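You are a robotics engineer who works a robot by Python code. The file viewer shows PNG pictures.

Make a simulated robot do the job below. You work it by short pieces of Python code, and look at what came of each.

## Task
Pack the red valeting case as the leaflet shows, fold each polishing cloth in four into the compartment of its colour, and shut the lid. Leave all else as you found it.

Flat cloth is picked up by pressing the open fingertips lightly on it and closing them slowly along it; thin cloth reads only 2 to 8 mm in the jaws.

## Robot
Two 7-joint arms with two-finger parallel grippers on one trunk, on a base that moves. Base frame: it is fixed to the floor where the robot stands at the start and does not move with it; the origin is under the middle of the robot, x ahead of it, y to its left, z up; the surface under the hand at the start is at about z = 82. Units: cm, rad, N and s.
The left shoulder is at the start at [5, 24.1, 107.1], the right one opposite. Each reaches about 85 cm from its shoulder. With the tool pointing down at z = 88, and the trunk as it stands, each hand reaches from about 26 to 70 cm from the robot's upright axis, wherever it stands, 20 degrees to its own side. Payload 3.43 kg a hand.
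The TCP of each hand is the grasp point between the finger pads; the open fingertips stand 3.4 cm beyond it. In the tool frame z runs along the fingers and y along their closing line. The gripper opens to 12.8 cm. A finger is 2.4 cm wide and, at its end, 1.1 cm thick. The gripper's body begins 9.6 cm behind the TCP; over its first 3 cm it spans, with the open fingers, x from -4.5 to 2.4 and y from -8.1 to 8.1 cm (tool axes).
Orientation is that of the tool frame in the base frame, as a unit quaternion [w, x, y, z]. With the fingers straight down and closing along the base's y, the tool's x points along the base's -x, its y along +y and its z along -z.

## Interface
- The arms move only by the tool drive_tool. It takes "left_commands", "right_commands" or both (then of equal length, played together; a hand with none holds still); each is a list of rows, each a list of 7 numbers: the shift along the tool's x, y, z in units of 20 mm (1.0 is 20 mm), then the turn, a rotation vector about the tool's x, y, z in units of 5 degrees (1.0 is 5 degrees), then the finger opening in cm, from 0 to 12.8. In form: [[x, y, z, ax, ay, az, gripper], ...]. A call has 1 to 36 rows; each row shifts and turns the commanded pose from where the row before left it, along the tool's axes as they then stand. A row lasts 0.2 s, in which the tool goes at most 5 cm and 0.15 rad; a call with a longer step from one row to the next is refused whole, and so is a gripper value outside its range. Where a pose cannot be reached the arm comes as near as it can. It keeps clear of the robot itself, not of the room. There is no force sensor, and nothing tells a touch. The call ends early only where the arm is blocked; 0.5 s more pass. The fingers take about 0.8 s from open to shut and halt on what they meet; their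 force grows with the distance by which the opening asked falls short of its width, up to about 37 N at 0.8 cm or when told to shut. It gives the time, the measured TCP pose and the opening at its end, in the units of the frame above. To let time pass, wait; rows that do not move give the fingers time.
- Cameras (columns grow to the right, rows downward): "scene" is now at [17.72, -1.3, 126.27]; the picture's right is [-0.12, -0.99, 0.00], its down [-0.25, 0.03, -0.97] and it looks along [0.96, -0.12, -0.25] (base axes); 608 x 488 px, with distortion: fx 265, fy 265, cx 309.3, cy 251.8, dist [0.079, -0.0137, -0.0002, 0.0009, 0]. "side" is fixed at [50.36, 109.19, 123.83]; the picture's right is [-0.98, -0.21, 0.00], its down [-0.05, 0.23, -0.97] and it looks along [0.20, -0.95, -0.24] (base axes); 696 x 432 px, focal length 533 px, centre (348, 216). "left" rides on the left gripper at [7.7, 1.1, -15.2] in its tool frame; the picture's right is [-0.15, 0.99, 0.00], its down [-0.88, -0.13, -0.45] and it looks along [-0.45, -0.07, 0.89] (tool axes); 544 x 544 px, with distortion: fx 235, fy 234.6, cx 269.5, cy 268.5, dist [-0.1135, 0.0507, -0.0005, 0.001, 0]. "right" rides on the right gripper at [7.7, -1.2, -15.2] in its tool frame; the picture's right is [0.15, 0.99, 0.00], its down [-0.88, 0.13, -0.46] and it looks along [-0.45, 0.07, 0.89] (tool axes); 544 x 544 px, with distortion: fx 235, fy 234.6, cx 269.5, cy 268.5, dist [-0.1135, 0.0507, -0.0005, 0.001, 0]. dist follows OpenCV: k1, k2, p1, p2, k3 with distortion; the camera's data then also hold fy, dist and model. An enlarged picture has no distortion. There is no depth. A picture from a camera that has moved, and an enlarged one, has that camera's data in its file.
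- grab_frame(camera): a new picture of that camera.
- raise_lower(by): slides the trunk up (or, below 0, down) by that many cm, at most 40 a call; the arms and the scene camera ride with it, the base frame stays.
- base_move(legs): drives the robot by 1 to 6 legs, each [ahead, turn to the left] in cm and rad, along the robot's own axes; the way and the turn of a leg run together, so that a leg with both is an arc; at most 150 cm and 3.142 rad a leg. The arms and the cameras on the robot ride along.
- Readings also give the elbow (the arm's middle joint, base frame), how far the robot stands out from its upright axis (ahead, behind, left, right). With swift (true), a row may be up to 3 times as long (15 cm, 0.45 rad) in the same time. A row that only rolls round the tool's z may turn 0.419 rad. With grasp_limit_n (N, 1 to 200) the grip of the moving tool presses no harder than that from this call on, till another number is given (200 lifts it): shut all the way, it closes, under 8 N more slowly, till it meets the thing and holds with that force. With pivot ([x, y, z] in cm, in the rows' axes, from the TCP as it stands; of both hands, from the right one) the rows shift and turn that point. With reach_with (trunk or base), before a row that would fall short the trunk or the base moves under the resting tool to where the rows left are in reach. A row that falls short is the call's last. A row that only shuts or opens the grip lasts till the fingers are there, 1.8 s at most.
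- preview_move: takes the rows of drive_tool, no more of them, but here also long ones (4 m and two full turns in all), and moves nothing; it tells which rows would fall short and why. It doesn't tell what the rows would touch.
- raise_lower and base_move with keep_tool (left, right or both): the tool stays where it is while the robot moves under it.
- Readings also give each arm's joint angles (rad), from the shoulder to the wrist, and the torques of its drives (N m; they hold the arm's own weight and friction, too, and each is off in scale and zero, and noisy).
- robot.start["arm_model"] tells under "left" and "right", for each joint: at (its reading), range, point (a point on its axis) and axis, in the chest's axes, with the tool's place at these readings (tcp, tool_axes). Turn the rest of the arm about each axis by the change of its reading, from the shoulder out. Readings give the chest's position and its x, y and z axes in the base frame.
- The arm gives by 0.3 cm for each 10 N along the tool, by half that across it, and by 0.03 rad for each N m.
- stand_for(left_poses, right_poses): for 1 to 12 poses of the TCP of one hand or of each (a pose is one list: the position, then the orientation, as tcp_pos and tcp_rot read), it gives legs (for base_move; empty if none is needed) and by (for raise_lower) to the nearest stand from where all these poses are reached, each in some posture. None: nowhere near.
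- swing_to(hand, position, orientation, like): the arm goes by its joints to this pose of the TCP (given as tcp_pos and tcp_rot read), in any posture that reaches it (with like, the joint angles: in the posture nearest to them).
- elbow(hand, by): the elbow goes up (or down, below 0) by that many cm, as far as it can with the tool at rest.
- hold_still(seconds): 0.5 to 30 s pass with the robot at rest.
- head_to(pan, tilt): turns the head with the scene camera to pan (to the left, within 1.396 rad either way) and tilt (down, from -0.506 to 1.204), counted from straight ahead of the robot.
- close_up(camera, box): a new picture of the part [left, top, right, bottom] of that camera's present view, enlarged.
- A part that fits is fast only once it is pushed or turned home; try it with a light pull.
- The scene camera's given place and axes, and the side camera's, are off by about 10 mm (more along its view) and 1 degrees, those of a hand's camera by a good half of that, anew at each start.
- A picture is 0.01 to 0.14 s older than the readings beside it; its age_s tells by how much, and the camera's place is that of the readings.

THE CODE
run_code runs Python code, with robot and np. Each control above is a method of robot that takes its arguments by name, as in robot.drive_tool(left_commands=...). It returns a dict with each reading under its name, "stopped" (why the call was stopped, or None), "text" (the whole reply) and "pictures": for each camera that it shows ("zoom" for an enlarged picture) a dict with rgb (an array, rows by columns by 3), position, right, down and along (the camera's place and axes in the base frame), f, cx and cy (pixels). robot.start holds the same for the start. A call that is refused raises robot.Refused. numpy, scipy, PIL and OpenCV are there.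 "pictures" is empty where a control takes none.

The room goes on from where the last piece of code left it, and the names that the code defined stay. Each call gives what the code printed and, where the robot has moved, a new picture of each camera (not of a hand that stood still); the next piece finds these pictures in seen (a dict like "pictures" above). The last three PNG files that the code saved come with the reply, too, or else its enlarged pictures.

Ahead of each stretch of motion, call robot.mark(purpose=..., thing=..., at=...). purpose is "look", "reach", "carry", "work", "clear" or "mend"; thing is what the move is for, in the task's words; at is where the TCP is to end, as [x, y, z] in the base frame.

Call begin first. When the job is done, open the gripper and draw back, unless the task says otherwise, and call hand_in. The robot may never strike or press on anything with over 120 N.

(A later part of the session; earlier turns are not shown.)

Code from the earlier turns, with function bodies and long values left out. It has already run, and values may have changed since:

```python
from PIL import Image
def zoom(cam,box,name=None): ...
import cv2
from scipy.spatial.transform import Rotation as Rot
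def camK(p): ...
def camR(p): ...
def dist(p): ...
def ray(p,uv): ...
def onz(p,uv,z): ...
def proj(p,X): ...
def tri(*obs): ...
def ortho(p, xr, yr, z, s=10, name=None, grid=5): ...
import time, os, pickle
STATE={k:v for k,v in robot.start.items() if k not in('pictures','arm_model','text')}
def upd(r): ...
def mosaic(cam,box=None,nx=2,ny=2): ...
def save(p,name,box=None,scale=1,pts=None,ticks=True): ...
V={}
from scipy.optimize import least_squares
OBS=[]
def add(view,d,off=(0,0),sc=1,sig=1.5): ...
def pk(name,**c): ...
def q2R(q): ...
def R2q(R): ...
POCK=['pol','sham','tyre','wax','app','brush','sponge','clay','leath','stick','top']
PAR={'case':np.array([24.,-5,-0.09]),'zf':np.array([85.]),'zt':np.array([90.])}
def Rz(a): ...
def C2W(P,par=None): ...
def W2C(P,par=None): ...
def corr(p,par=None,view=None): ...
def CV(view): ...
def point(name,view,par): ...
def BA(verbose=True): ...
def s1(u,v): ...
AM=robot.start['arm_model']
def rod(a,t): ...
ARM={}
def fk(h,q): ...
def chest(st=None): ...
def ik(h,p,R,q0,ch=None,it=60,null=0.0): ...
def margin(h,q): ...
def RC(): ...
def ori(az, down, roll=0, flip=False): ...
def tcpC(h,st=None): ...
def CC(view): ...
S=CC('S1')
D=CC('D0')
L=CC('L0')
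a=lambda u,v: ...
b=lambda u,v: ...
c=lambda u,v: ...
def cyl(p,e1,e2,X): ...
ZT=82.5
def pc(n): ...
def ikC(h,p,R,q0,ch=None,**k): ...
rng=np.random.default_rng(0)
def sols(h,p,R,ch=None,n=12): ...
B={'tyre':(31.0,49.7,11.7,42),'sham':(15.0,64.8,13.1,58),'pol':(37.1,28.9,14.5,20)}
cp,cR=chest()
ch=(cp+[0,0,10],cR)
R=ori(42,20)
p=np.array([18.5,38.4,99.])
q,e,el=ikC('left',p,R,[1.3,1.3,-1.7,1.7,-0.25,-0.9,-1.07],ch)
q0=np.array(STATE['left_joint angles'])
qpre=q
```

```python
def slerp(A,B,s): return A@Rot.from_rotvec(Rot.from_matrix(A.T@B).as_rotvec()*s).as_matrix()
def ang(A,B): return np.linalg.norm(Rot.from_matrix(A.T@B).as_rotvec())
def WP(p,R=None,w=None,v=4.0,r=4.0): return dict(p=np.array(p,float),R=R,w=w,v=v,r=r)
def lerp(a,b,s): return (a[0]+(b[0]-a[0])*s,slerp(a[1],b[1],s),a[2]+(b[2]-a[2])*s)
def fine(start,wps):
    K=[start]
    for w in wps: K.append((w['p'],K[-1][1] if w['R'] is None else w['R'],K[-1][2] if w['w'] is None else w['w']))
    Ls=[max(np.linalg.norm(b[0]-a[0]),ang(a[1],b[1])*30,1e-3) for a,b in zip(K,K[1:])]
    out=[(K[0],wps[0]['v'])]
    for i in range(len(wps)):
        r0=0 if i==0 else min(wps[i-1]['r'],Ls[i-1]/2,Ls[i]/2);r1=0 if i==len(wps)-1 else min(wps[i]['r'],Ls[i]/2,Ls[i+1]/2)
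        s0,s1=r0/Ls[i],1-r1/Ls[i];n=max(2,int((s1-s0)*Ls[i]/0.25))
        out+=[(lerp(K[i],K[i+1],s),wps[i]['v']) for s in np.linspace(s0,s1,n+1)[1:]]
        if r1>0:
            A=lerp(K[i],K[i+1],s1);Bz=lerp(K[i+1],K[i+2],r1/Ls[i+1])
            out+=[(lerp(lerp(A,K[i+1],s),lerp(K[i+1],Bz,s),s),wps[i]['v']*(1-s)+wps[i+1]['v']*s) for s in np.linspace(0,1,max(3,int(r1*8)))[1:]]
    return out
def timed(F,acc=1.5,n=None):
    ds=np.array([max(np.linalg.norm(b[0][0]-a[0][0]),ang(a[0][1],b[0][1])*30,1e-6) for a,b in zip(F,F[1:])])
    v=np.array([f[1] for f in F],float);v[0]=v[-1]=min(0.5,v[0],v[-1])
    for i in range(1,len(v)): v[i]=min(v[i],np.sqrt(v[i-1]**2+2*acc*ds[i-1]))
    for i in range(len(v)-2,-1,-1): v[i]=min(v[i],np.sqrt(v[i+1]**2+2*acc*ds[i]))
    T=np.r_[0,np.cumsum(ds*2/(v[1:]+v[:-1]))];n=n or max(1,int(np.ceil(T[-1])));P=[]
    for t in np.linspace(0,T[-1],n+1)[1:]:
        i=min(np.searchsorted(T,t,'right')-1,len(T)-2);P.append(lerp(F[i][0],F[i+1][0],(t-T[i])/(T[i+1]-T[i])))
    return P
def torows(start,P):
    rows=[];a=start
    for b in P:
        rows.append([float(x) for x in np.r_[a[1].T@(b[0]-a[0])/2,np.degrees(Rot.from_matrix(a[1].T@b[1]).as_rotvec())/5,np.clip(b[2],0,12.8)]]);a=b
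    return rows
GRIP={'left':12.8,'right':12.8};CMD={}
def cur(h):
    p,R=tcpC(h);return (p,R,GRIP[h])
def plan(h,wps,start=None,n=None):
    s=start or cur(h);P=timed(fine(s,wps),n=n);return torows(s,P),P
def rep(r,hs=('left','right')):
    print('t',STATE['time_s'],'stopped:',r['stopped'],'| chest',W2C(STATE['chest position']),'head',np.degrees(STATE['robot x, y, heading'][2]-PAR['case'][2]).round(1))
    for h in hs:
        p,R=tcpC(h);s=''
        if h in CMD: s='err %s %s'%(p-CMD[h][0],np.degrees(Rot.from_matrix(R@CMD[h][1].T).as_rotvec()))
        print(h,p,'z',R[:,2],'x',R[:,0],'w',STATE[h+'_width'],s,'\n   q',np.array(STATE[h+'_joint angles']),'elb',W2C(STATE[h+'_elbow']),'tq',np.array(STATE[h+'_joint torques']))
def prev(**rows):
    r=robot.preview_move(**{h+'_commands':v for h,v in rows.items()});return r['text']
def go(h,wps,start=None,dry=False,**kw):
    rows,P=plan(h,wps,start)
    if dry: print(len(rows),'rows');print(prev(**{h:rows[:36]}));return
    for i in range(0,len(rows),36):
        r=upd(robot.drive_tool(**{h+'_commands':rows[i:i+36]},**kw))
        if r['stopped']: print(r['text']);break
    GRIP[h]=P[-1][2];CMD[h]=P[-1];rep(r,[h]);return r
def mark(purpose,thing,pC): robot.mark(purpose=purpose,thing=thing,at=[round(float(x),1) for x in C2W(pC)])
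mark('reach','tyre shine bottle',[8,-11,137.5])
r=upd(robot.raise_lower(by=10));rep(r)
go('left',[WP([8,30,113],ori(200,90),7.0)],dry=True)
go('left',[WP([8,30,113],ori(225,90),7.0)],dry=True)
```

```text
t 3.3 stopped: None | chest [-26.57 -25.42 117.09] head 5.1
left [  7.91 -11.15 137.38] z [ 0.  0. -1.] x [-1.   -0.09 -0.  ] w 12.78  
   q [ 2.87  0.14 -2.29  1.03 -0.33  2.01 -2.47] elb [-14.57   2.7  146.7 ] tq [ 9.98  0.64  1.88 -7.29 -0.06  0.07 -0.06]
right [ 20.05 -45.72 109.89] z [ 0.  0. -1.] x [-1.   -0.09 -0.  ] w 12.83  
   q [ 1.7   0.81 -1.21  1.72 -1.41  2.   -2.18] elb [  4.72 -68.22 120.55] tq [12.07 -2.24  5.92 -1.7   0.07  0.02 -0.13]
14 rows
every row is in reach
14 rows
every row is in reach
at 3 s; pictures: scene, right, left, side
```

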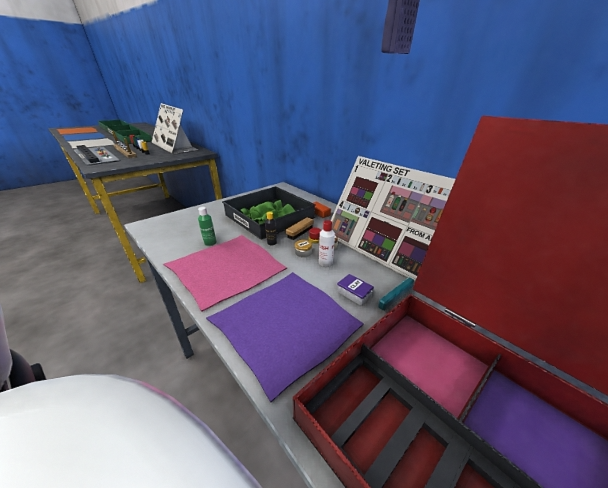

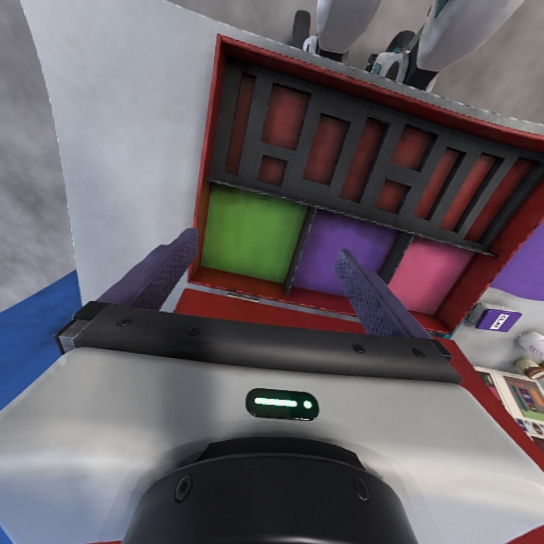

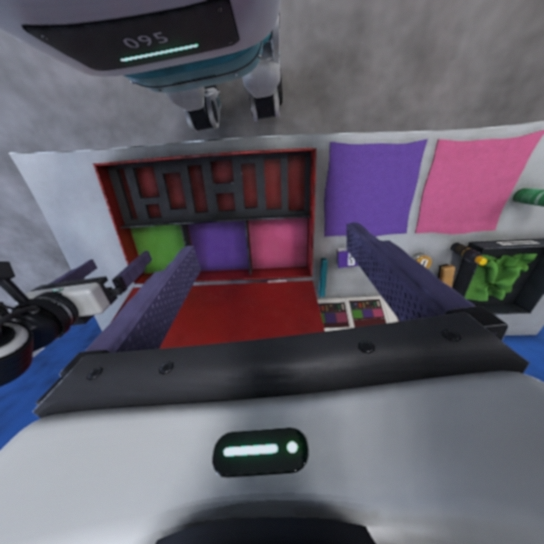

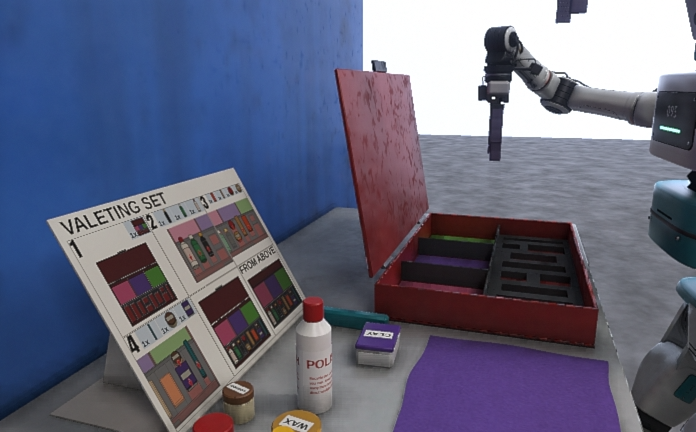

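```python
V['R1']=mosaic('right',[190,20,544,340],3,3)
V['S2']=mosaic('scene',[150,140,608,488],4,3)
from scipy.ndimage import map_coordinates,gaussian_filter1d
EDG={}
PK=POCK[:-1]
def edge_pts(r,e,z):
    # e: 0 near,1 far,2 right,3 left
    if e<2: return np.array([[r[e],r[2],z],[r[e],r[3],z]])
    return np.array([[r[0],r[e],z],[r[1],r[e],z]])
def pin(p,X):
    Xc=(np.atleast_2d(X)-p['position'])@camR(p).T;return np.c_[p['f']*Xc[:,0]/Xc[:,2]+p['cx'],p['f']*Xc[:,1]/Xc[:,2]+p['cy']]
def find_edges(p,R=5,names=None,thr=2.0):
    im=p['rgb'].astype(np.float32);H,W=im.shape[:2];out=[]
    for i,n in enumerate(PK):
        if names and n not in names: continue
        r=PAR['p_'+n];ctr=pin(p,np.r_[pc(n),PAR['zf'][0]])[0]
        for e in range(4):
            A,Bq=edge_pts(r,e,PAR['zf'][0])
            if min(((np.array([A,Bq])-p['position'])@p['along']))<3: continue
            a_,b_=pin(p,[A,Bq]);t=(b_-a_)/np.linalg.norm(b_-a_);nr=np.array([-t[1],t[0]])
            if (ctr-a_)@nr>0: nr=-nr
            m=4 if e<2 else 8
            for s in np.linspace(.15,.85,m):
                c0=pin(p,A+(Bq-A)*s)[0]
                if not(R+12<c0[0]<W-R-12 and R+12<c0[1]<H-R-12): continue
                ds=np.arange(-R-5,R+5.01,.5);g=c0+ds[:,None,None]*nr+np.arange(-4,5)[None,:,None]*t
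                pr=np.stack([map_coordinates(im[...,k],[g[...,1],g[...,0]],order=1).mean(1) for k in range(3)],1)
                gr=np.linalg.norm(gaussian_filter1d(pr,2,axis=0,order=1),axis=1)*2
                pk_=[j for j in range(10,len(ds)-10) if gr[j]>=gr[j-1] and gr[j]>gr[j+1] and gr[j]>max(thr,.3*gr.max())]
                if not pk_: continue
                j=min(pk_,key=lambda j:abs(ds[j]));o=pr[min(j+8,len(ds)-1)];ins=pr[max(j-8,0)]
                if o.max()-o.min()>0.2*o.max() or o.max()>130 or o.max()<15: continue
                if not(ins[0]>1.25*ins[1] or (ins.mean()<o.mean() and ins.max()-ins.min()<0.3*ins.max())): continue
                d=ds[j]+.25*(gr[j-1]-gr[j+1])/(gr[j-1]-2*gr[j]+gr[j+1])
                out.append((i,e,*(c0+d*nr)))
    return np.array(out).reshape(-1,4)
def edge_res(p,E,par):
    P=np.array([par['p_'+n] for n in PK]);i=E[:,0].astype(int);e=E[:,1].astype(int);r=P[i];k=np.arange(len(i));val=r[k,e];z=np.full(len(i),par['zf'][0])
    A=np.where((e<2)[:,None],np.c_[val,r[:,2],z],np.c_[r[:,0],val,z]);Bq=np.where((e<2)[:,None],np.c_[val,r[:,3],z],np.c_[r[:,1],val,z])
    a_=pin(p,A);b_=pin(p,Bq);t=b_-a_;t/=np.linalg.norm(t,axis=1)[:,None]
    return (E[:,2]-a_[:,0])*-t[:,1]+(E[:,3]-a_[:,1])*t[:,0]
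def toC(p,par=None):
    par=par or PAR;q=dict(p);q['position']=W2C(p['position'],par);Rc=Rz(par['case'][2])
    for k in('right','down','along'): q[k]=Rc.T@p[k]
    return q
def draw(p,name,box=None,scale=1,E=None,lines=(),pts=None,pockets=True):
    im=p['rgb'];box=box or [0,0,im.shape[1],im.shape[0]];l,t,r,b=[int(x) for x in box];l=max(l,0);t=max(t,0)
    c=np.ascontiguousarray(im[t:b,l:r]).copy()
    if scale!=1: c=cv2.resize(c,None,fx=scale,fy=scale,interpolation=cv2.INTER_CUBIC if scale>1 else cv2.INTER_AREA)
    T=lambda uv:tuple(int(round(x)) for x in np.clip(((np.array(uv)-[l,t]+.5)*scale-.5)*16,-1e6,1e6))
    L_=[(x,(255,255,0)) for x in lines]
    if pockets: L_+=[(edge_pts(PAR['p_'+n],e,PAR['zf'][0]),(0,255,0)) for n in PK for e in range(4)]
    for X,col in L_:
        X=np.array(X,float)
        if ((X-p['position'])@p['along']).min()<1: continue
        uv=pin(p,X)
        for u0,u1 in zip(uv,uv[1:]): cv2.line(c,T(u0),T(u1),col,1,cv2.LINE_AA,4)
    if E is not None:
        for e in E: cv2.circle(c,T(e[2:]),24,(255,0,255),-1,cv2.LINE_AA,4)
    if pts is not None:
        for uv in pin(p,np.array(pts,float)): cv2.circle(c,T(uv),32,(0,255,255),-1,cv2.LINE_AA,4)
    Image.fromarray(c).save(name)
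def moved(p,x):
    q=dict(p);Rm=Rot.from_rotvec(x[3:]).as_matrix();q['position']=p['position']+x[:3]
    for k in('right','down','along'): q[k]=Rm@p[k]
    return q
def fitcam(p,Rs=(9,5,3),names=None,sp=0.3,sr=0.006):
    x=np.zeros(6)
    for R in Rs:
        E=find_edges(moved(p,x),R,names)
        if len(E)<8: return p,E,x
        x=least_squares(lambda x:np.r_[edge_res(moved(p,x),E,PAR)/2,x[:3]/sp,x[3:]/sr],x,loss='cauchy',f_scale=1,x_scale=[.1]*3+[.002]*3).x
    q=moved(p,x);e=edge_res(q,E,PAR);print('fit: n',len(E),'inl',(abs(e)<1.5).sum(),'med',np.median(abs(e)).round(2),'shift',x[:3],np.degrees(x[3:]))
    return q,E[abs(e)<2.5],x
for v in ['R0','R1','L0','S1','S2']:
    print(v,end=' ');q,E,x=fitcam(CC(v));EDG[v]=E
    if v=='R1': draw(q,'a.png',[0,0,1400,800],E=E)
    if v=='S2': draw(q,'b.png',[600,700,1800,1500],E=E)
```

```text
R0 fit: n 212 inl 159 med 1.0 shift [-0.15 -0.   -0.01] [ 0.03 -0.24 -0.05]
R1 fit: n 240 inl 192 med 0.82 shift [-0.16  0.15 -0.16] [-0.35 -0.23 -0.09]
L0 fit: n 230 inl 229 med 0.49 shift [ 0.01 -0.26  0.  ] [ 0.25 -0.   -0.  ]
S1 fit: n 87 inl 69 med 0.77 shift [-0.04 -0.    0.05] [ 0.03 -0.04 -0.06]
S2 fit: n 71 inl 62 med 0.66 shift [ 0.14 -0.05  0.03] [-0.02  0.08 -0.22]
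at 3 s; pictures: a.png, b.png
```

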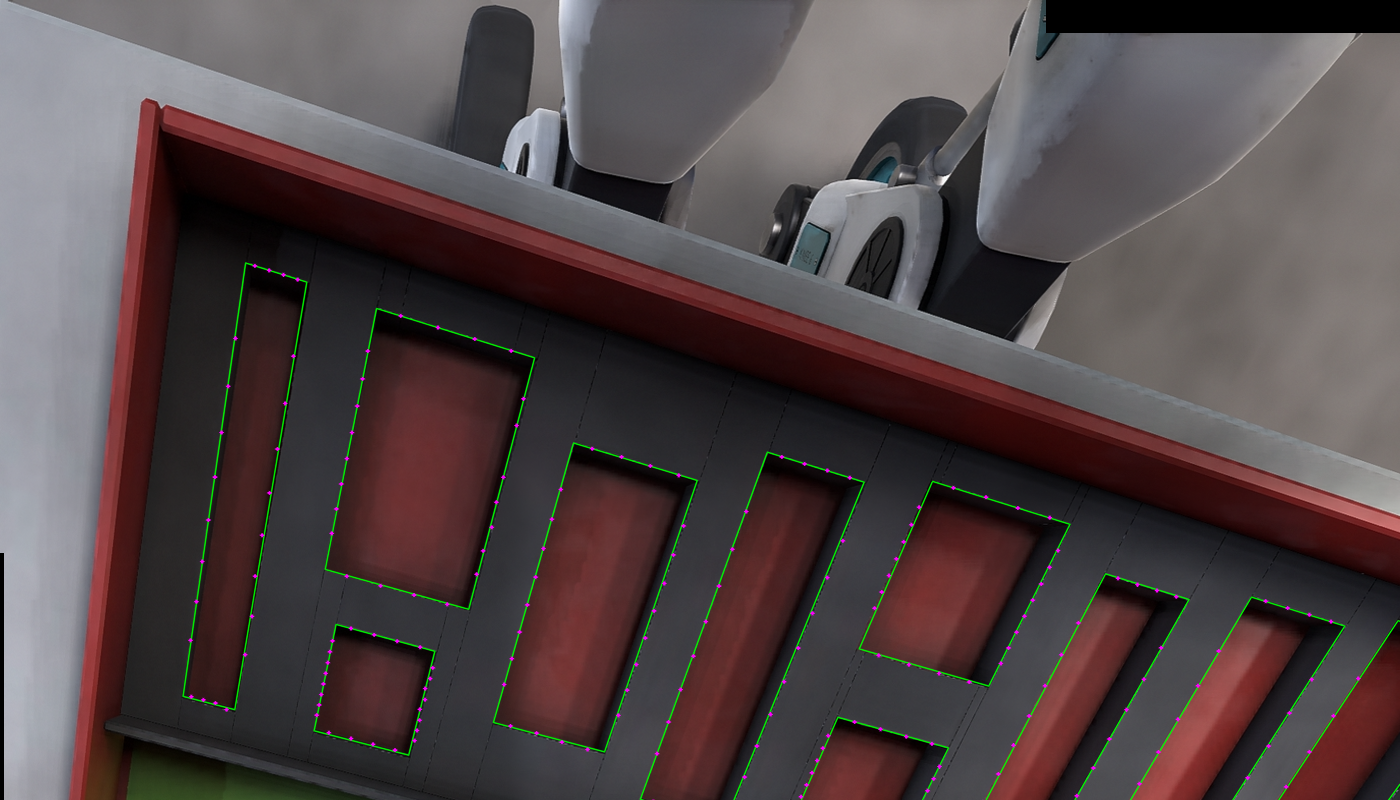

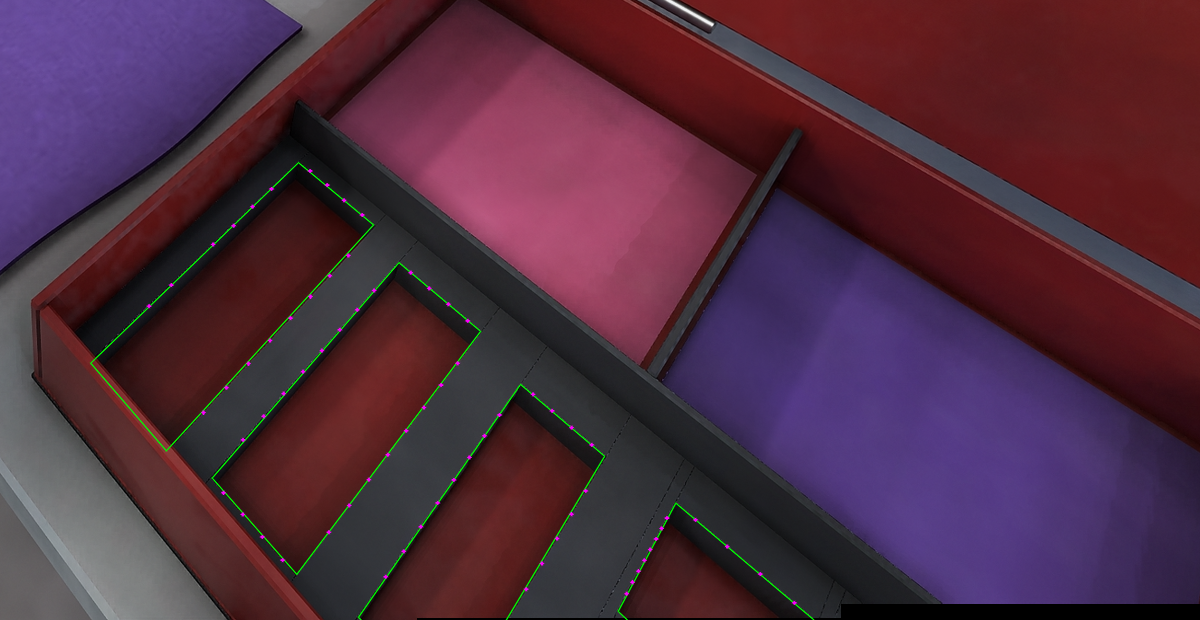

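```python
mark('reach','tyre shine bottle',[8,30,113])
r=go('left',[WP([8,30,113],ori(215,90),7.0)])
V['L1']=mosaic('left',[0,0,544,360],4,3)
V['D1']=mosaic('side',[300,0,696,432],2,3)
V['S3']=mosaic('scene',[150,100,608,488],3,3)
save(V['L1'],'a.png',scale=0.6)
q0=np.array(STATE['left_joint angles']);cp,cR=chest()
for s in np.linspace(0,1,6):
    x,Rx,pts,axs=fk('left',q0+(qpre-q0)*s);print(round(s,1),W2C(cR@x+cp),'wrist',W2C(cR@pts[5]+cp),'elbow',W2C(cR@pts[3]+cp))
```

```text
t 7.1 stopped: None | chest [-26.58 -25.41 117.12] head 5.1
left [  7.91  29.92 113.01] z [ 0. -0. -1.] x [-0.82 -0.57 -0.  ] w 6.96 err [-0.09 -0.08  0.01] [-0.03 -0.25 -0.11] 
   q [ 2.58  1.29 -2.2   1.45 -1.36  1.94 -2.5 ] elb [-19.94  28.98 125.26] tq [ 9.86 -8.88  6.42 -1.61  0.03 -0.09  0.06]
0.0 [  7.97  29.97 113.  ] wrist [  7.87  29.95 136.6 ] elbow [-19.91  28.81 125.16]
0.2 [ 18.45  20.16 109.03] wrist [  9.61  28.79 129.14] elbow [-19.64  29.42 122.25]
0.4 [ 25.57  14.5  110.81] wrist [  9.53  27.57 122.16] elbow [-20.34  29.82 119.7 ]
0.6 [ 29.77  18.   112.38] wrist [  7.98  26.3  116.02] elbow [-21.8   30.05 117.8 ]
0.8 [ 28.51  28.31 108.08] wrist [  5.32  24.97 110.93] elbow [-23.72  30.12 116.76]
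1.0 [18.43 38.4  98.93] wrist [  1.95  23.56 107.  ] elbow [-25.77  30.05 116.66]
at 7 s; pictures: scene, left, side, a.png
```

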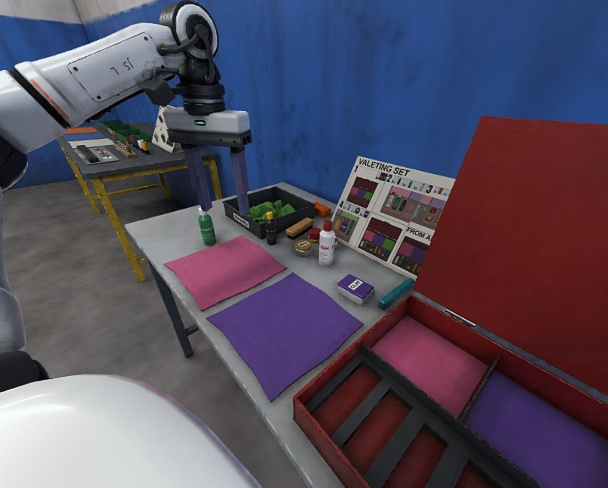

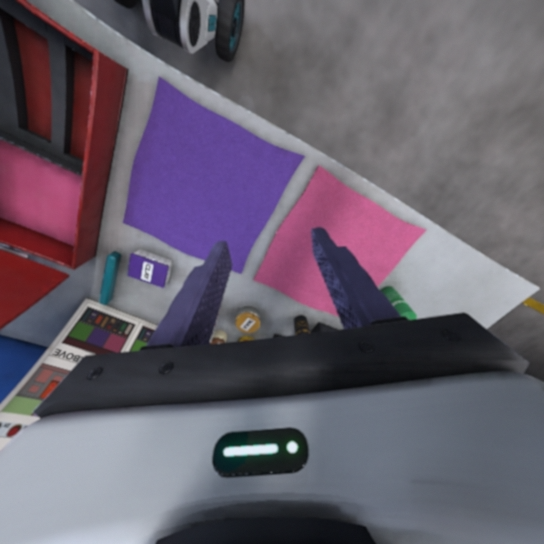

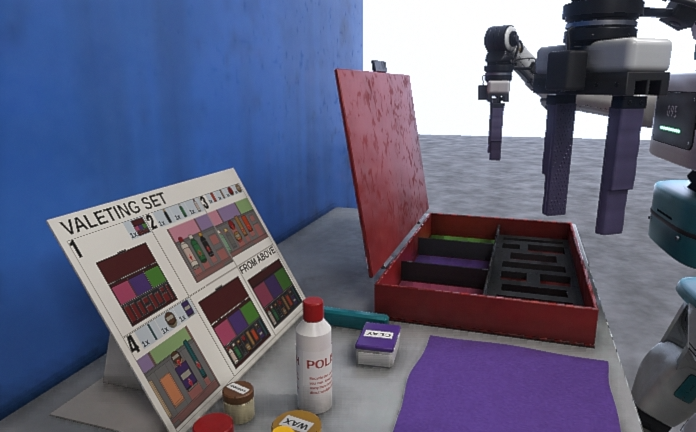

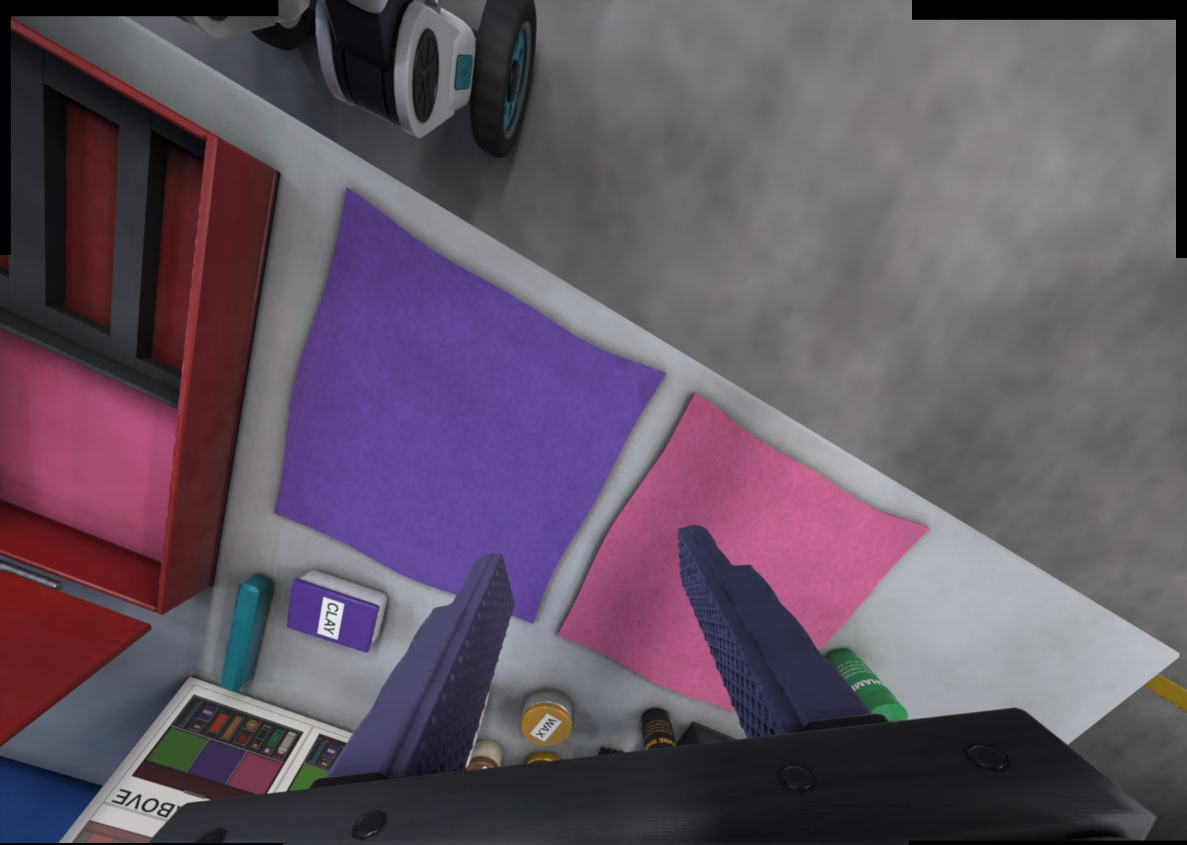

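```python
add('L1',{**pk('purple',nr=(346,187),nl=(666,373),fl=(534,623),fr=(275,512)),**pk('pink',nr=(694,392),nl=(929,527),fr=(557,633)),'bot.nl':(280,172),'table.nl':(1180,654)},sc=0.6,sig=1.2)
add('S1',{'pink.nl':(160,490),'table.nl':(77,412)},sc=0.6)
zf1=zoom('scene',[170,135,270,225],'b.png')
def swing(h,p,R,like=None):
    kw={} if like is None else dict(like=[float(x) for x in like])
    r=upd(robot.swing_to(hand=h,position=[float(x) for x in C2W(p)],orientation=R2q(RC()@R),**kw));CMD[h]=(np.array(p,float),R,GRIP[h]);rep(r,[h]);return r
mark('reach','tyre shine bottle',[18.5,38.4,99.])
r=swing('left',[18.5,38.4,99.],ori(42,20),qpre)
V['L2']=mosaic('left',[0,0,544,360],4,3)
save(V['L2'],'a.png',scale=0.6)
```

```text
t 11.5 stopped: None | chest [-26.56 -25.32 117.3 ] head 5.1
left [18.4  38.36 99.02] z [ 0.7   0.63 -0.34] x [0.25 0.22 0.94] w 6.96 err [-0.1  -0.04  0.02] [ 0.21 -0.   -0.16] 
   q [ 1.71  1.61 -2.05  1.97  0.07 -0.97 -1.43] elb [-26.06  30.08 116.66] tq [ 8.06 -2.1   7.79  0.18 -0.88 -0.18 -0.03]
at 11 s; pictures: scene, left, side, b.png, a.png
```

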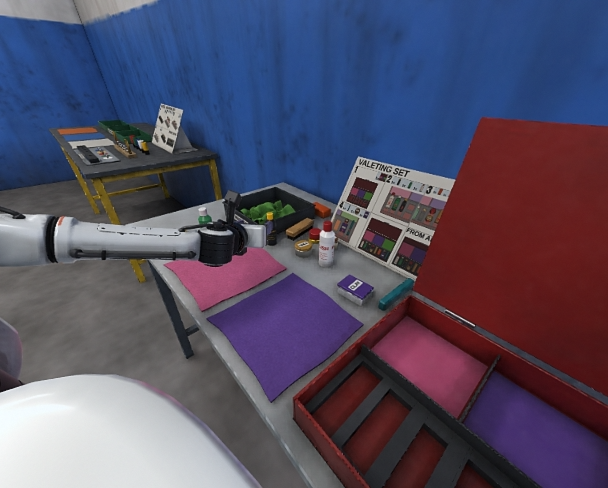

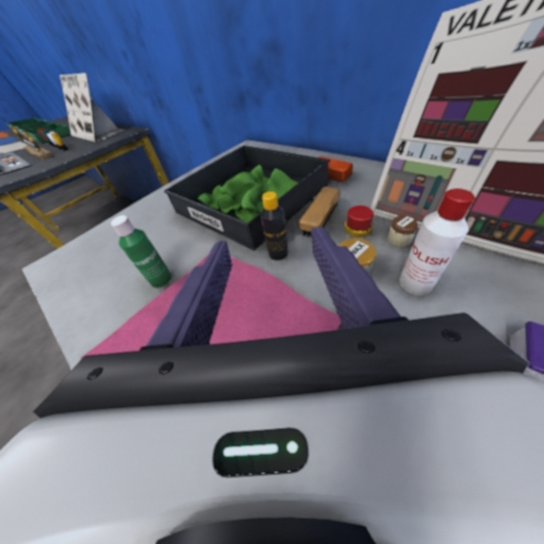

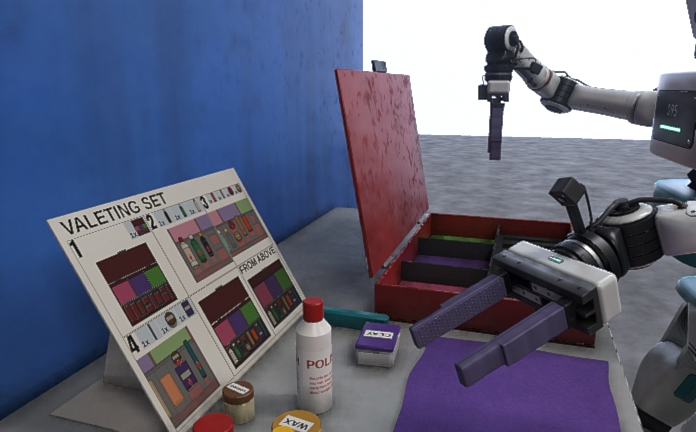

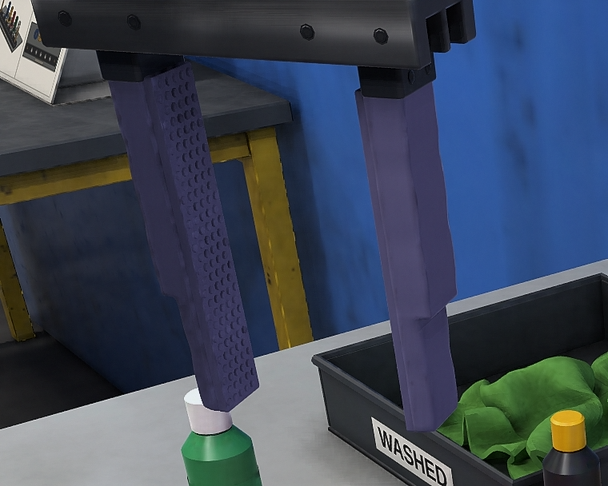

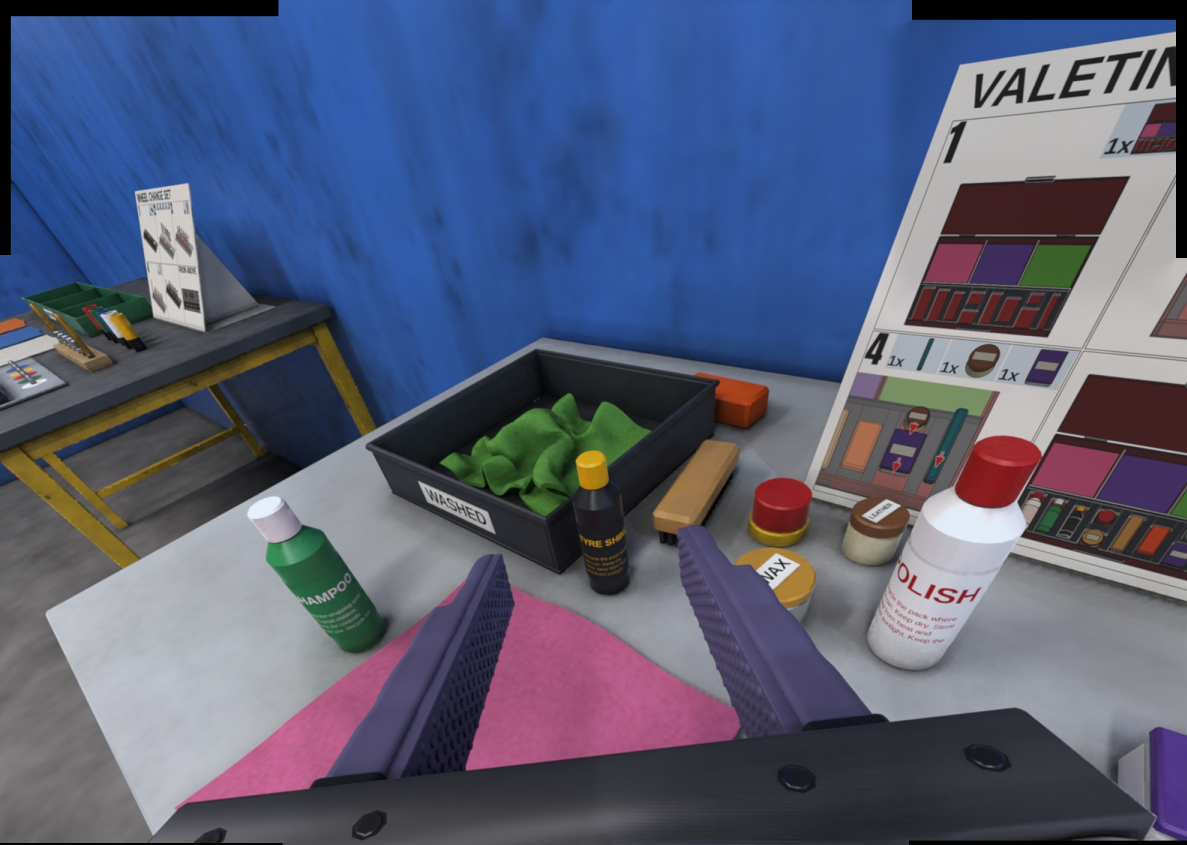

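```python
V['D2']=mosaic('side',[395,260,595,400],2,2)
save(V['D2'],'a.png')
save(V['L2'],'b.png',[380,700,1280,1130],scale=1.5)
save(V['L2'],'c.png',[1100,590,1800,1150],scale=1.5)
```

```text
at 11 s; pictures: a.png, b.png, c.png
```

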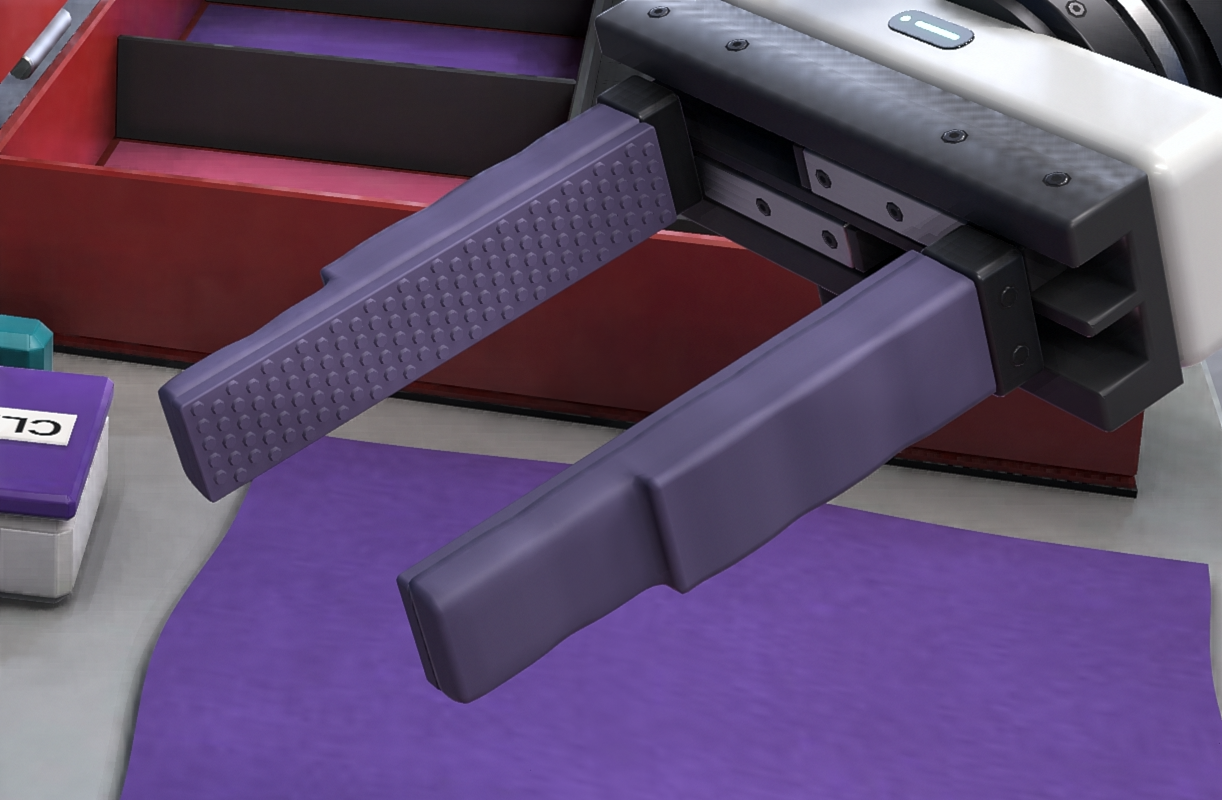

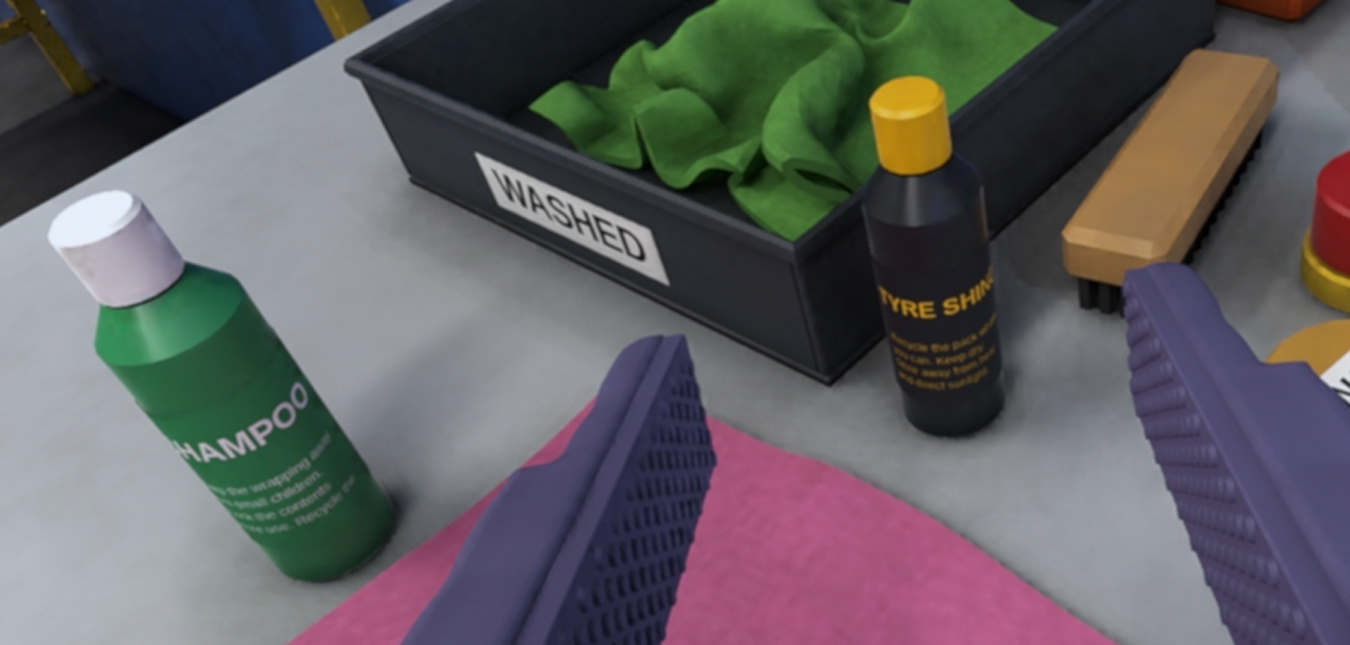

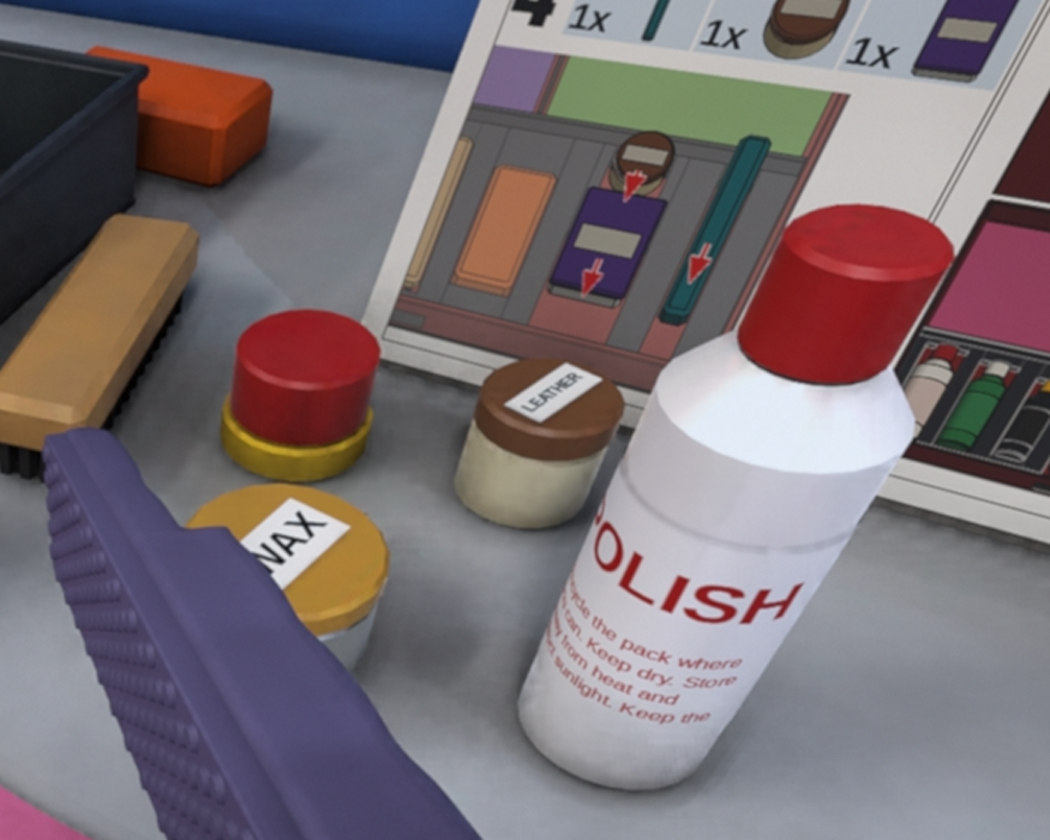

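```python
add('D2',{'@left:1.15,1,0,3.38':(174,402),'@left:-1.15,1,0,3.38':(213,501),'@left:1.15,-1,0,3.38':(398,579),'@left:-1.15,-1,0,3.38':(432,683),'bot.nl':(1136,498)},sig=4)
add('D2',{'purple.nr':(1208,565)},sig=3)
add('L2',{'@left:1.15,-1,0,3.38':(685,336),'@left:-1.15,-1,0,3.38':(716,461),'@left:1.15,1,0,3.38':(1125,272),'@left:-1.15,1,0,3.38':(1132,395)},off=(380,700),sc=1.5,sig=3.5)
add('L2',{'cap.tyre':(907,97),'cap.sham':(93,217),'bin.bnr':(829,384),'bin.bnl':(410,181),'wash.tl':(475,152),'wash.tr':(651,229),'wash.br':(669,285),'wash.bl':(497,204)},off=(380,700),sc=1.5)
add('L2',{'cap.pol':(866,239),'lab.leath':(553,392),'lab.waxt':(291,498),'lab.waxb':(350,527),'cap.app':(308,346)},off=(1100,590),sc=1.5)
add('L2',{'table.nl':(46,611),'leaf.tl':(960,65)},sc=.6)
add('S1',{'leaf.tl':(630,237)},sc=.6)
add('S1',{'cap.tyre':(623,231),'cap.sham':(81,194),'cap.pol':(1100,270),'bin.bnr':(557,467),'bin.bnl':(275,299),'wash.tl':(336,269),'wash.tr':(453,327),'wash.br':(461,385),'wash.bl':(346,320),'lab.waxt':(921,461),'lab.waxb':(947,478),'cap.app':(991,387)},off=(380,500),sc=2)
add('D0',{'cap.pol':(643,243),'lab.leath':(285,661),'lab.waxt':(479,833),'lab.waxb':(524,790)},off=(500,700),sc=1.7,sig=2)
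add('L0',{'cap.tyre':(783,695)},off=(1100,0),sig=2)
OBS[:]=[(v,n,uv,s*3 if n.startswith('top.') else s) for v,n,uv,s in OBS]
def BA(verbose=True,nfev=15):
    for view in [o[0] for o in OBS]+list(EDG):
        if 'n_'+view not in PAR: PAR['n_'+view]=np.zeros(6)
    for view,name,uv,s in OBS:
        a=name.partition('.')[0]
        if name[0]!='@' and a not in POCK and 'x_'+name not in PAR:
            ob=[(CV(v),u) for v,n,u,_ in OBS if n==name]
            PAR['x_'+name]=tri(*ob)[0] if len(ob)>1 else onz(ob[0][0],ob[0][1],82)
    keys=list(PAR);sz=[len(PAR[k]) for k in keys];ix=np.cumsum([0]+sz)
    def unp(x): return {k:x[ix[i]:ix[i+1]] for i,k in enumerate(keys)}
    views=sorted({o[0] for o in OBS}|set(EDG));byv={v:[o for o in OBS if o[0]==v] for v in views}
    fixed={(o[0],o[1]):point(o[1],o[0],PAR) for o in OBS if o[1][0]=='@'}
    def vres(v,par):
        p=corr(V[v],par,v);ob=byv[v];e=np.zeros((0,2));ee=np.zeros(0)
        if ob:
            X=np.array([fixed[(v,o[1])] if o[1][0]=='@' else point(o[1],v,par) for o in ob]);e=pin(p,X)-np.array([o[2] for o in ob])
        if v in EDG: ee=edge_res(toC(p,par),EDG[v],par)
        return e,ee
    cache={}
    def res(x):
        par=unp(x);out=[]
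        for v in views:
            dep=['d_'+V[v]['cam'],'n_'+v,'case','zf','zt']+['p_'+a for a in POCK]+['x_'+o[1] for o in byv[v] if 'x_'+o[1] in par]
            key=np.concatenate([par[k] for k in dep]).tobytes();c=cache.setdefault(v,{})
            if key not in c:
                if len(c)>400: c.clear()
                e,ee=vres(v,par);c[key]=np.r_[(e/np.array([o[3] for o in byv[v]]).reshape(-1,1)).ravel(),ee/2.0]
            out.append(c[key])
        for k in keys:
            if k[:2]=='d_':
                s=0.6 if k[2:] in('left','right') else 1.0
                out.append(par[k]/np.array([.6*s,.6*s,1.3*s,.011*s,.011*s,.011*s]))
            if k[:2]=='n_':
                s=0.02 if V[k[2:]]['cam']=='side' else 1
                out.append(par[k]/np.array([.05,.05,.05,.0015,.0015,.0015])/s)
        out.append([par['p_top'][0]*100,par['p_top'][3]*100])
        zs=[par[k][2] for k in keys if k.startswith('x_purple.') or k.startswith('x_pink.')]
        out.append((np.array(zs)-np.mean(zs))/0.05)
        zs=[par['x_'+k][2] for k in('table.nl','bot.nl','bin.bnr','bin.bnl')]
        out.append((np.array(zs)-np.mean(zs))/0.07)
        return np.concatenate(out)
    s=least_squares(res,np.concatenate([PAR[k] for k in keys]),loss='soft_l1',f_scale=1.5,x_scale='jac',max_nfev=nfev)
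    PAR.update({k:v.copy() for k,v in unp(s.x).items()})
    cov=np.linalg.pinv(s.jac.T@s.jac);sd=unp(np.sqrt(np.diag(cov)))
    if verbose:
        for v in views:
            e,ee=vres(v,PAR)
            print(v,'rms',np.sqrt((e**2).sum(1).mean()).round(2) if len(e) else '-','edge',np.median(abs(ee)).round(2) if len(ee) else '-','n',PAR['n_'+v][:3],np.degrees(PAR['n_'+v][3:]),[(o[1],x.round(0).tolist()) for x,o in zip(e,byv[v]) if np.linalg.norm(x)>2.7*o[3]])
        for k in keys:
            if k[:2]=='d_': print(k,PAR[k][:3],np.degrees(PAR[k][3:]),'sd',sd[k][:3],np.degrees(sd[k][3:]))
        print('case',PAR['case'][:2],np.degrees(PAR['case'][2]),'sd',sd['case'][:2],np.degrees(sd['case'][2]),'zf',PAR['zf'],sd['zf'],'zt',PAR['zt'])
    return sd
t=time.time();sd=BA();print(time.time()-t)
def showp():
    for a in POCK:
        r=PAR['p_'+a];print(a,r,'size',(r[1]-r[0]).round(2),(r[3]-r[2]).round(2),'ctr',pc(a))
showp()
for k in PAR:
    if k[:2]=='x_': print(k,W2C(PAR[k]),end='; ')
```

```text
D0 rms 3.77 edge - n [-0. -0.  0.] [-0.  0. -0.] [('top.fl', [12.0, -11.0])]
D2 rms 8.07 edge - n [ 0. -0. -0.] [ 0. -0.  0.] [('@left:-1.15,-1,0,3.38', [-13.0, -4.0])]
L0 rms 2.84 edge 0.26 n [ 0.05 -0.05 -0.02] [ 0.05 -0.04  0.1 ] []
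L1 rms 1.26 edge - n [-0.06 -0.02  0.03] [0.02 0.17 0.02] []
L2 rms 3.74 edge - n [ 0.01 -0.01 -0.02] [0.04 0.55 0.08] [('table.nl', [1.0, 10.0])]
R0 rms 3.55 edge 0.55 n [0.1  0.05 0.13] [-0.08  0.02 -0.08] [('wax.fr', [-4.0, -2.0]), ('@right:1.15,1,0,3.35', [-12.0, 3.0]), ('@right:-1.15,1,0,3.35', [-13.0, 5.0])]
R1 rms - edge 0.51 n [ 0.02 -0.   -0.16] [-0.16 -0.03 -0.07] []
S1 rms 2.56 edge 0.35 n [-0.04 -0.01  0.01] [-0.01 -0.1  -0.18] []
S2 rms - edge 0.25 n [ 0.02 -0.03  0.01] [-0.05 -0.05 -0.06] []
d_scene [ 0.1  -0.06 -1.21] [0.12 0.51 0.04] sd [0.1  0.12 0.08] [0.12 0.13 0.13]
d_side [-0.73  0.62  0.44] [ 0.04 -0.31 -0.46] sd [0.12 0.14 0.22] [0.1  0.08 0.13]
d_left [-0.19  0.24  0.19] [-0.02  0.08 -0.09] sd [0.06 0.08 0.08] [0.12 0.08 0.11]
d_right [ 0.25  0.25 -1.26] [ 0.59  0.66 -0.06] sd [0.1  0.11 0.15] [0.14 0.12 0.11]
case [28.8  22.97] -5.134632537304431 sd [0.16 0.18] 0.0902060504715806 zf [84.68] [0.1] zt [89.44]
5.034801006317139
pol [ 1.85 16.85 -6.31 -1.49] size 15.0 4.81 ctr [ 9.35 -3.9 ]
sham [  2.54  16.13 -12.65  -8.19] size 13.59 4.46 ctr [  9.33 -10.42]
tyre [  3.26  15.36 -18.88 -15.02] size 12.11 3.86 ctr [  9.31 -16.95]
wax [  2.06   8.07 -27.18 -21.16] size 6.0 6.02 ctr [  5.07 -24.17]
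app [ 10.64  15.85 -26.8  -21.56] size 5.21 5.24 ctr [ 13.25 -24.18]
brush [  2.72  15.81 -33.66 -29.6 ] size 13.09 4.06 ctr [  9.26 -31.63]
sponge [  4.18  14.31 -40.88 -35.84] size 10.13 5.04 ctr [  9.24 -38.36]
clay [  2.08  10.46 -49.02 -43.08] size 8.38 5.94 ctr [  6.27 -46.05]
leath [ 12.24  16.41 -48.2  -43.98] size 4.17 4.22 ctr [ 14.32 -46.09]
stick [  1.96  16.39 -53.79 -51.59] size 14.43 2.2 ctr [  9.18 -52.69]
top [  0.    36.46 -56.49   0.  ] size 36.46 56.5 ctr [ 18.23 -28.25]
x_purple.nr [-1.09  5.38 82.69]; x_purple.nl [-1.12 32.35 82.66]; x_purple.fl [25.94 31.95 82.65]; x_purple.fr [26.    5.05 82.64]; x_pink.nr [-0.9  35.27 82.67]; x_pink.fr [26.04 34.77 82.67]; x_pink.fl [26.   61.68 82.67]; x_bot.nl [ 0.22  0.65 82.29]; x_pink.nl [-0.92 61.98 82.66]; x_table.nl [-2.45 98.05 82.27]; x_cap.tyre [31.41 50.04 94.31]; x_cap.sham [16.32 68.07 94.27]; x_bin.bnr [30.32 55.14 82.26]; x_bin.bnl [30.36 81.97 82.27]; x_wash.tl [32.19 78.05 84.08]; x_wash.tr [30.45 63.17 86.18]; x_wash.br [31.02 64.29 82.71]; x_wash.bl [32.25 78.3  81.18]; x_cap.pol [37.65 29.31 96.85]; x_lab.leath [45.85 34.55 86.1 ]; x_lab.waxt [38.1  39.18 85.7 ]; x_lab.waxb [37.78 37.26 85.69]; x_cap.app [44.48 41.68 86.32]; x_leaf.tl [ 65.17  41.91 108.28];
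at 11 s; pictures: none, as the robot has not moved
```

```python
print({k:V['L2'][k] for k in('position','right','down','along')})
for v in ('L0','L1','L2'):
    st=V[v]['state'];Rt=q2R(st['left_tcp_rot']);print(v,Rt.T@(V[v]['position']-st['left_tcp_pos']),np.round(Rt.T@camR(V[v]).T,4).ravel().tolist())
    x,Rx,_,_=fk('left',np.array(st['left_joint angles']));cp,cR=chest(st);print('  fk-read',cR@x+cp-st['left_tcp_pos'],np.degrees(Rot.from_matrix(cR@Rx@Rt.T).as_rotvec()),st['chest axes'])
for name,z in [('cap.sham',95.5),('cap.tyre',94.2),('cap.pol',96.9),('bin.bnr',82.3),('bin.bnl',82.3),('table.nl',82.3),('lab.waxt',85.7),('lab.leath',86.1),('cap.app',86.3)]:
    print(name,[(v,onz(CC(V[v]),uv,z)[:2]) for v,n,uv,s in OBS if n==name])
for name in ['wash.tl','wash.tr','wash.br','wash.bl']:
    o_=[]
    for v,n,uv,s in OBS:
        if n==name:
            o,d=ray(CC(V[v]),uv);o_.append((v,o+d*(30.3-o[0])/d[0]))
    print(name,o_)
```

```text
{'position': array([ 41.92,  51.49, 111.48]), 'right': array([ 0.55, -0.82, -0.14]), 'down': array([-0.66, -0.33, -0.67]), 'along': array([ 0.51,  0.47, -0.73])}
L0 [  7.75   1.1  -15.26] [-0.1442, -0.8817, -0.4491, 0.9895, -0.129, -0.0645, -0.0011, -0.4538, 0.8911]
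  fk-read [-0.03 -0.02  0.12] [0.05 0.12 0.1 ] [[1.0, 0.0, 0.0], [0.0, 1.0, 0.0], [0.0, 0.0, 1.0]]
L1 [  7.72   1.17 -15.16] [-0.1465, -0.8808, -0.4504, 0.9892, -0.1302, -0.0673, 0.0008, -0.4554, 0.8903]
  fk-read [ 0.07  0.05 -0.01] [0.06 0.01 0.02] [[1.0, 0.0, 0.0], [0.0, 1.0, 0.0], [0.0, 0.0, 1.0]]
L2 [  7.76   1.3  -15.2 ] [-0.1452, -0.8808, -0.4506, 0.9894, -0.1277, -0.0692, 0.0034, -0.4558, 0.8901]
  fk-read [-0.01  0.23 -0.04] [-0.03  0.07  0.17] [[1.0, 0.0, 0.0001], [0.0, 1.0, 0.0], [-0.0001, 0.0, 1.0]]
cap.sham [('L2', array([16.04, 65.38])), ('S1', array([15.15, 64.94]))]
cap.tyre [('L2', array([32.15, 50.6 ])), ('S1', array([31.02, 49.92])), ('L0', array([31.29, 49.71]))]
cap.pol [('L2', array([38.21, 29.28])), ('S1', array([37.21, 29.16])), ('D0', array([37.68, 29.21]))]
bin.bnr [('L2', array([30.81, 55.3 ])), ('S1', array([29.57, 54.74]))]
bin.bnl [('L2', array([30.95, 82.4 ])), ('S1', array([29.54, 81.48]))]
table.nl [('L1', array([-2.24, 97.8 ])), ('S1', array([-3.25, 97.72])), ('L2', array([-1.84, 99.13]))]
lab.waxt [('L2', array([38.72, 39.27])), ('S1', array([37.56, 39.09])), ('D0', array([38.09, 39.19]))]
lab.leath [('L2', array([46.62, 34.58])), ('D0', array([45.84, 34.56]))]
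cap.app [('L2', array([45.3 , 41.84])), ('S1', array([43.9 , 41.57]))]
wash.tl [('L2', array([30.3 , 73.11, 86.97])), ('S1', array([30.3 , 75.22, 85.55]))]
wash.tr [('L2', array([30.3 , 62.37, 86.93])), ('S1', array([30.3 , 63.92, 85.94]))]
wash.br [('L2', array([30.3 , 62.49, 84.33])), ('S1', array([30.3 , 63.93, 83.  ]))]
wash.bl [('L2', array([30.3 , 73.27, 84.41])), ('S1', array([30.3 , 75.07, 82.88]))]
at 11 s; pictures: none, as the robot has not moved
```

```python
ZT=82.35
Rg=ori(42,12);G=np.array([31.3,50.0,ZT+5.6]);pg=G-2.5*Rg[:,2]
mark('reach','tyre shine bottle',pg)
w=[WP(pg-5.5*Rg[:,2],Rg,6.4,v=3)]
go('left',w,dry=True)
r=go('left',w)
V['L3']=mosaic('left',[60,0,480,340],3,3)
V['D3']=mosaic('side',[330,300,560,432],2,1)
save(V['L3'],'a.png',scale=0.7)
```

```text
6 rows
every row is in reach
t 13.5 stopped: None | chest [-26.62 -25.33 117.3 ] head 5.1
left [25.61 44.77 89.56] z [ 0.73  0.65 -0.21] x [0.15 0.14 0.98] w 6.46 err [ 0.13  0.01 -0.05] [-0.01 -0.02  0.03] 
   q [ 1.39  1.21 -2.12  1.37 -0.31 -0.85 -0.79] elb [-14.06  28.34 114.06] tq [12.99  0.5   5.74 -1.87 -0.61 -0.71  0.01]
at 14 s; pictures: scene, left, side, a.png
```

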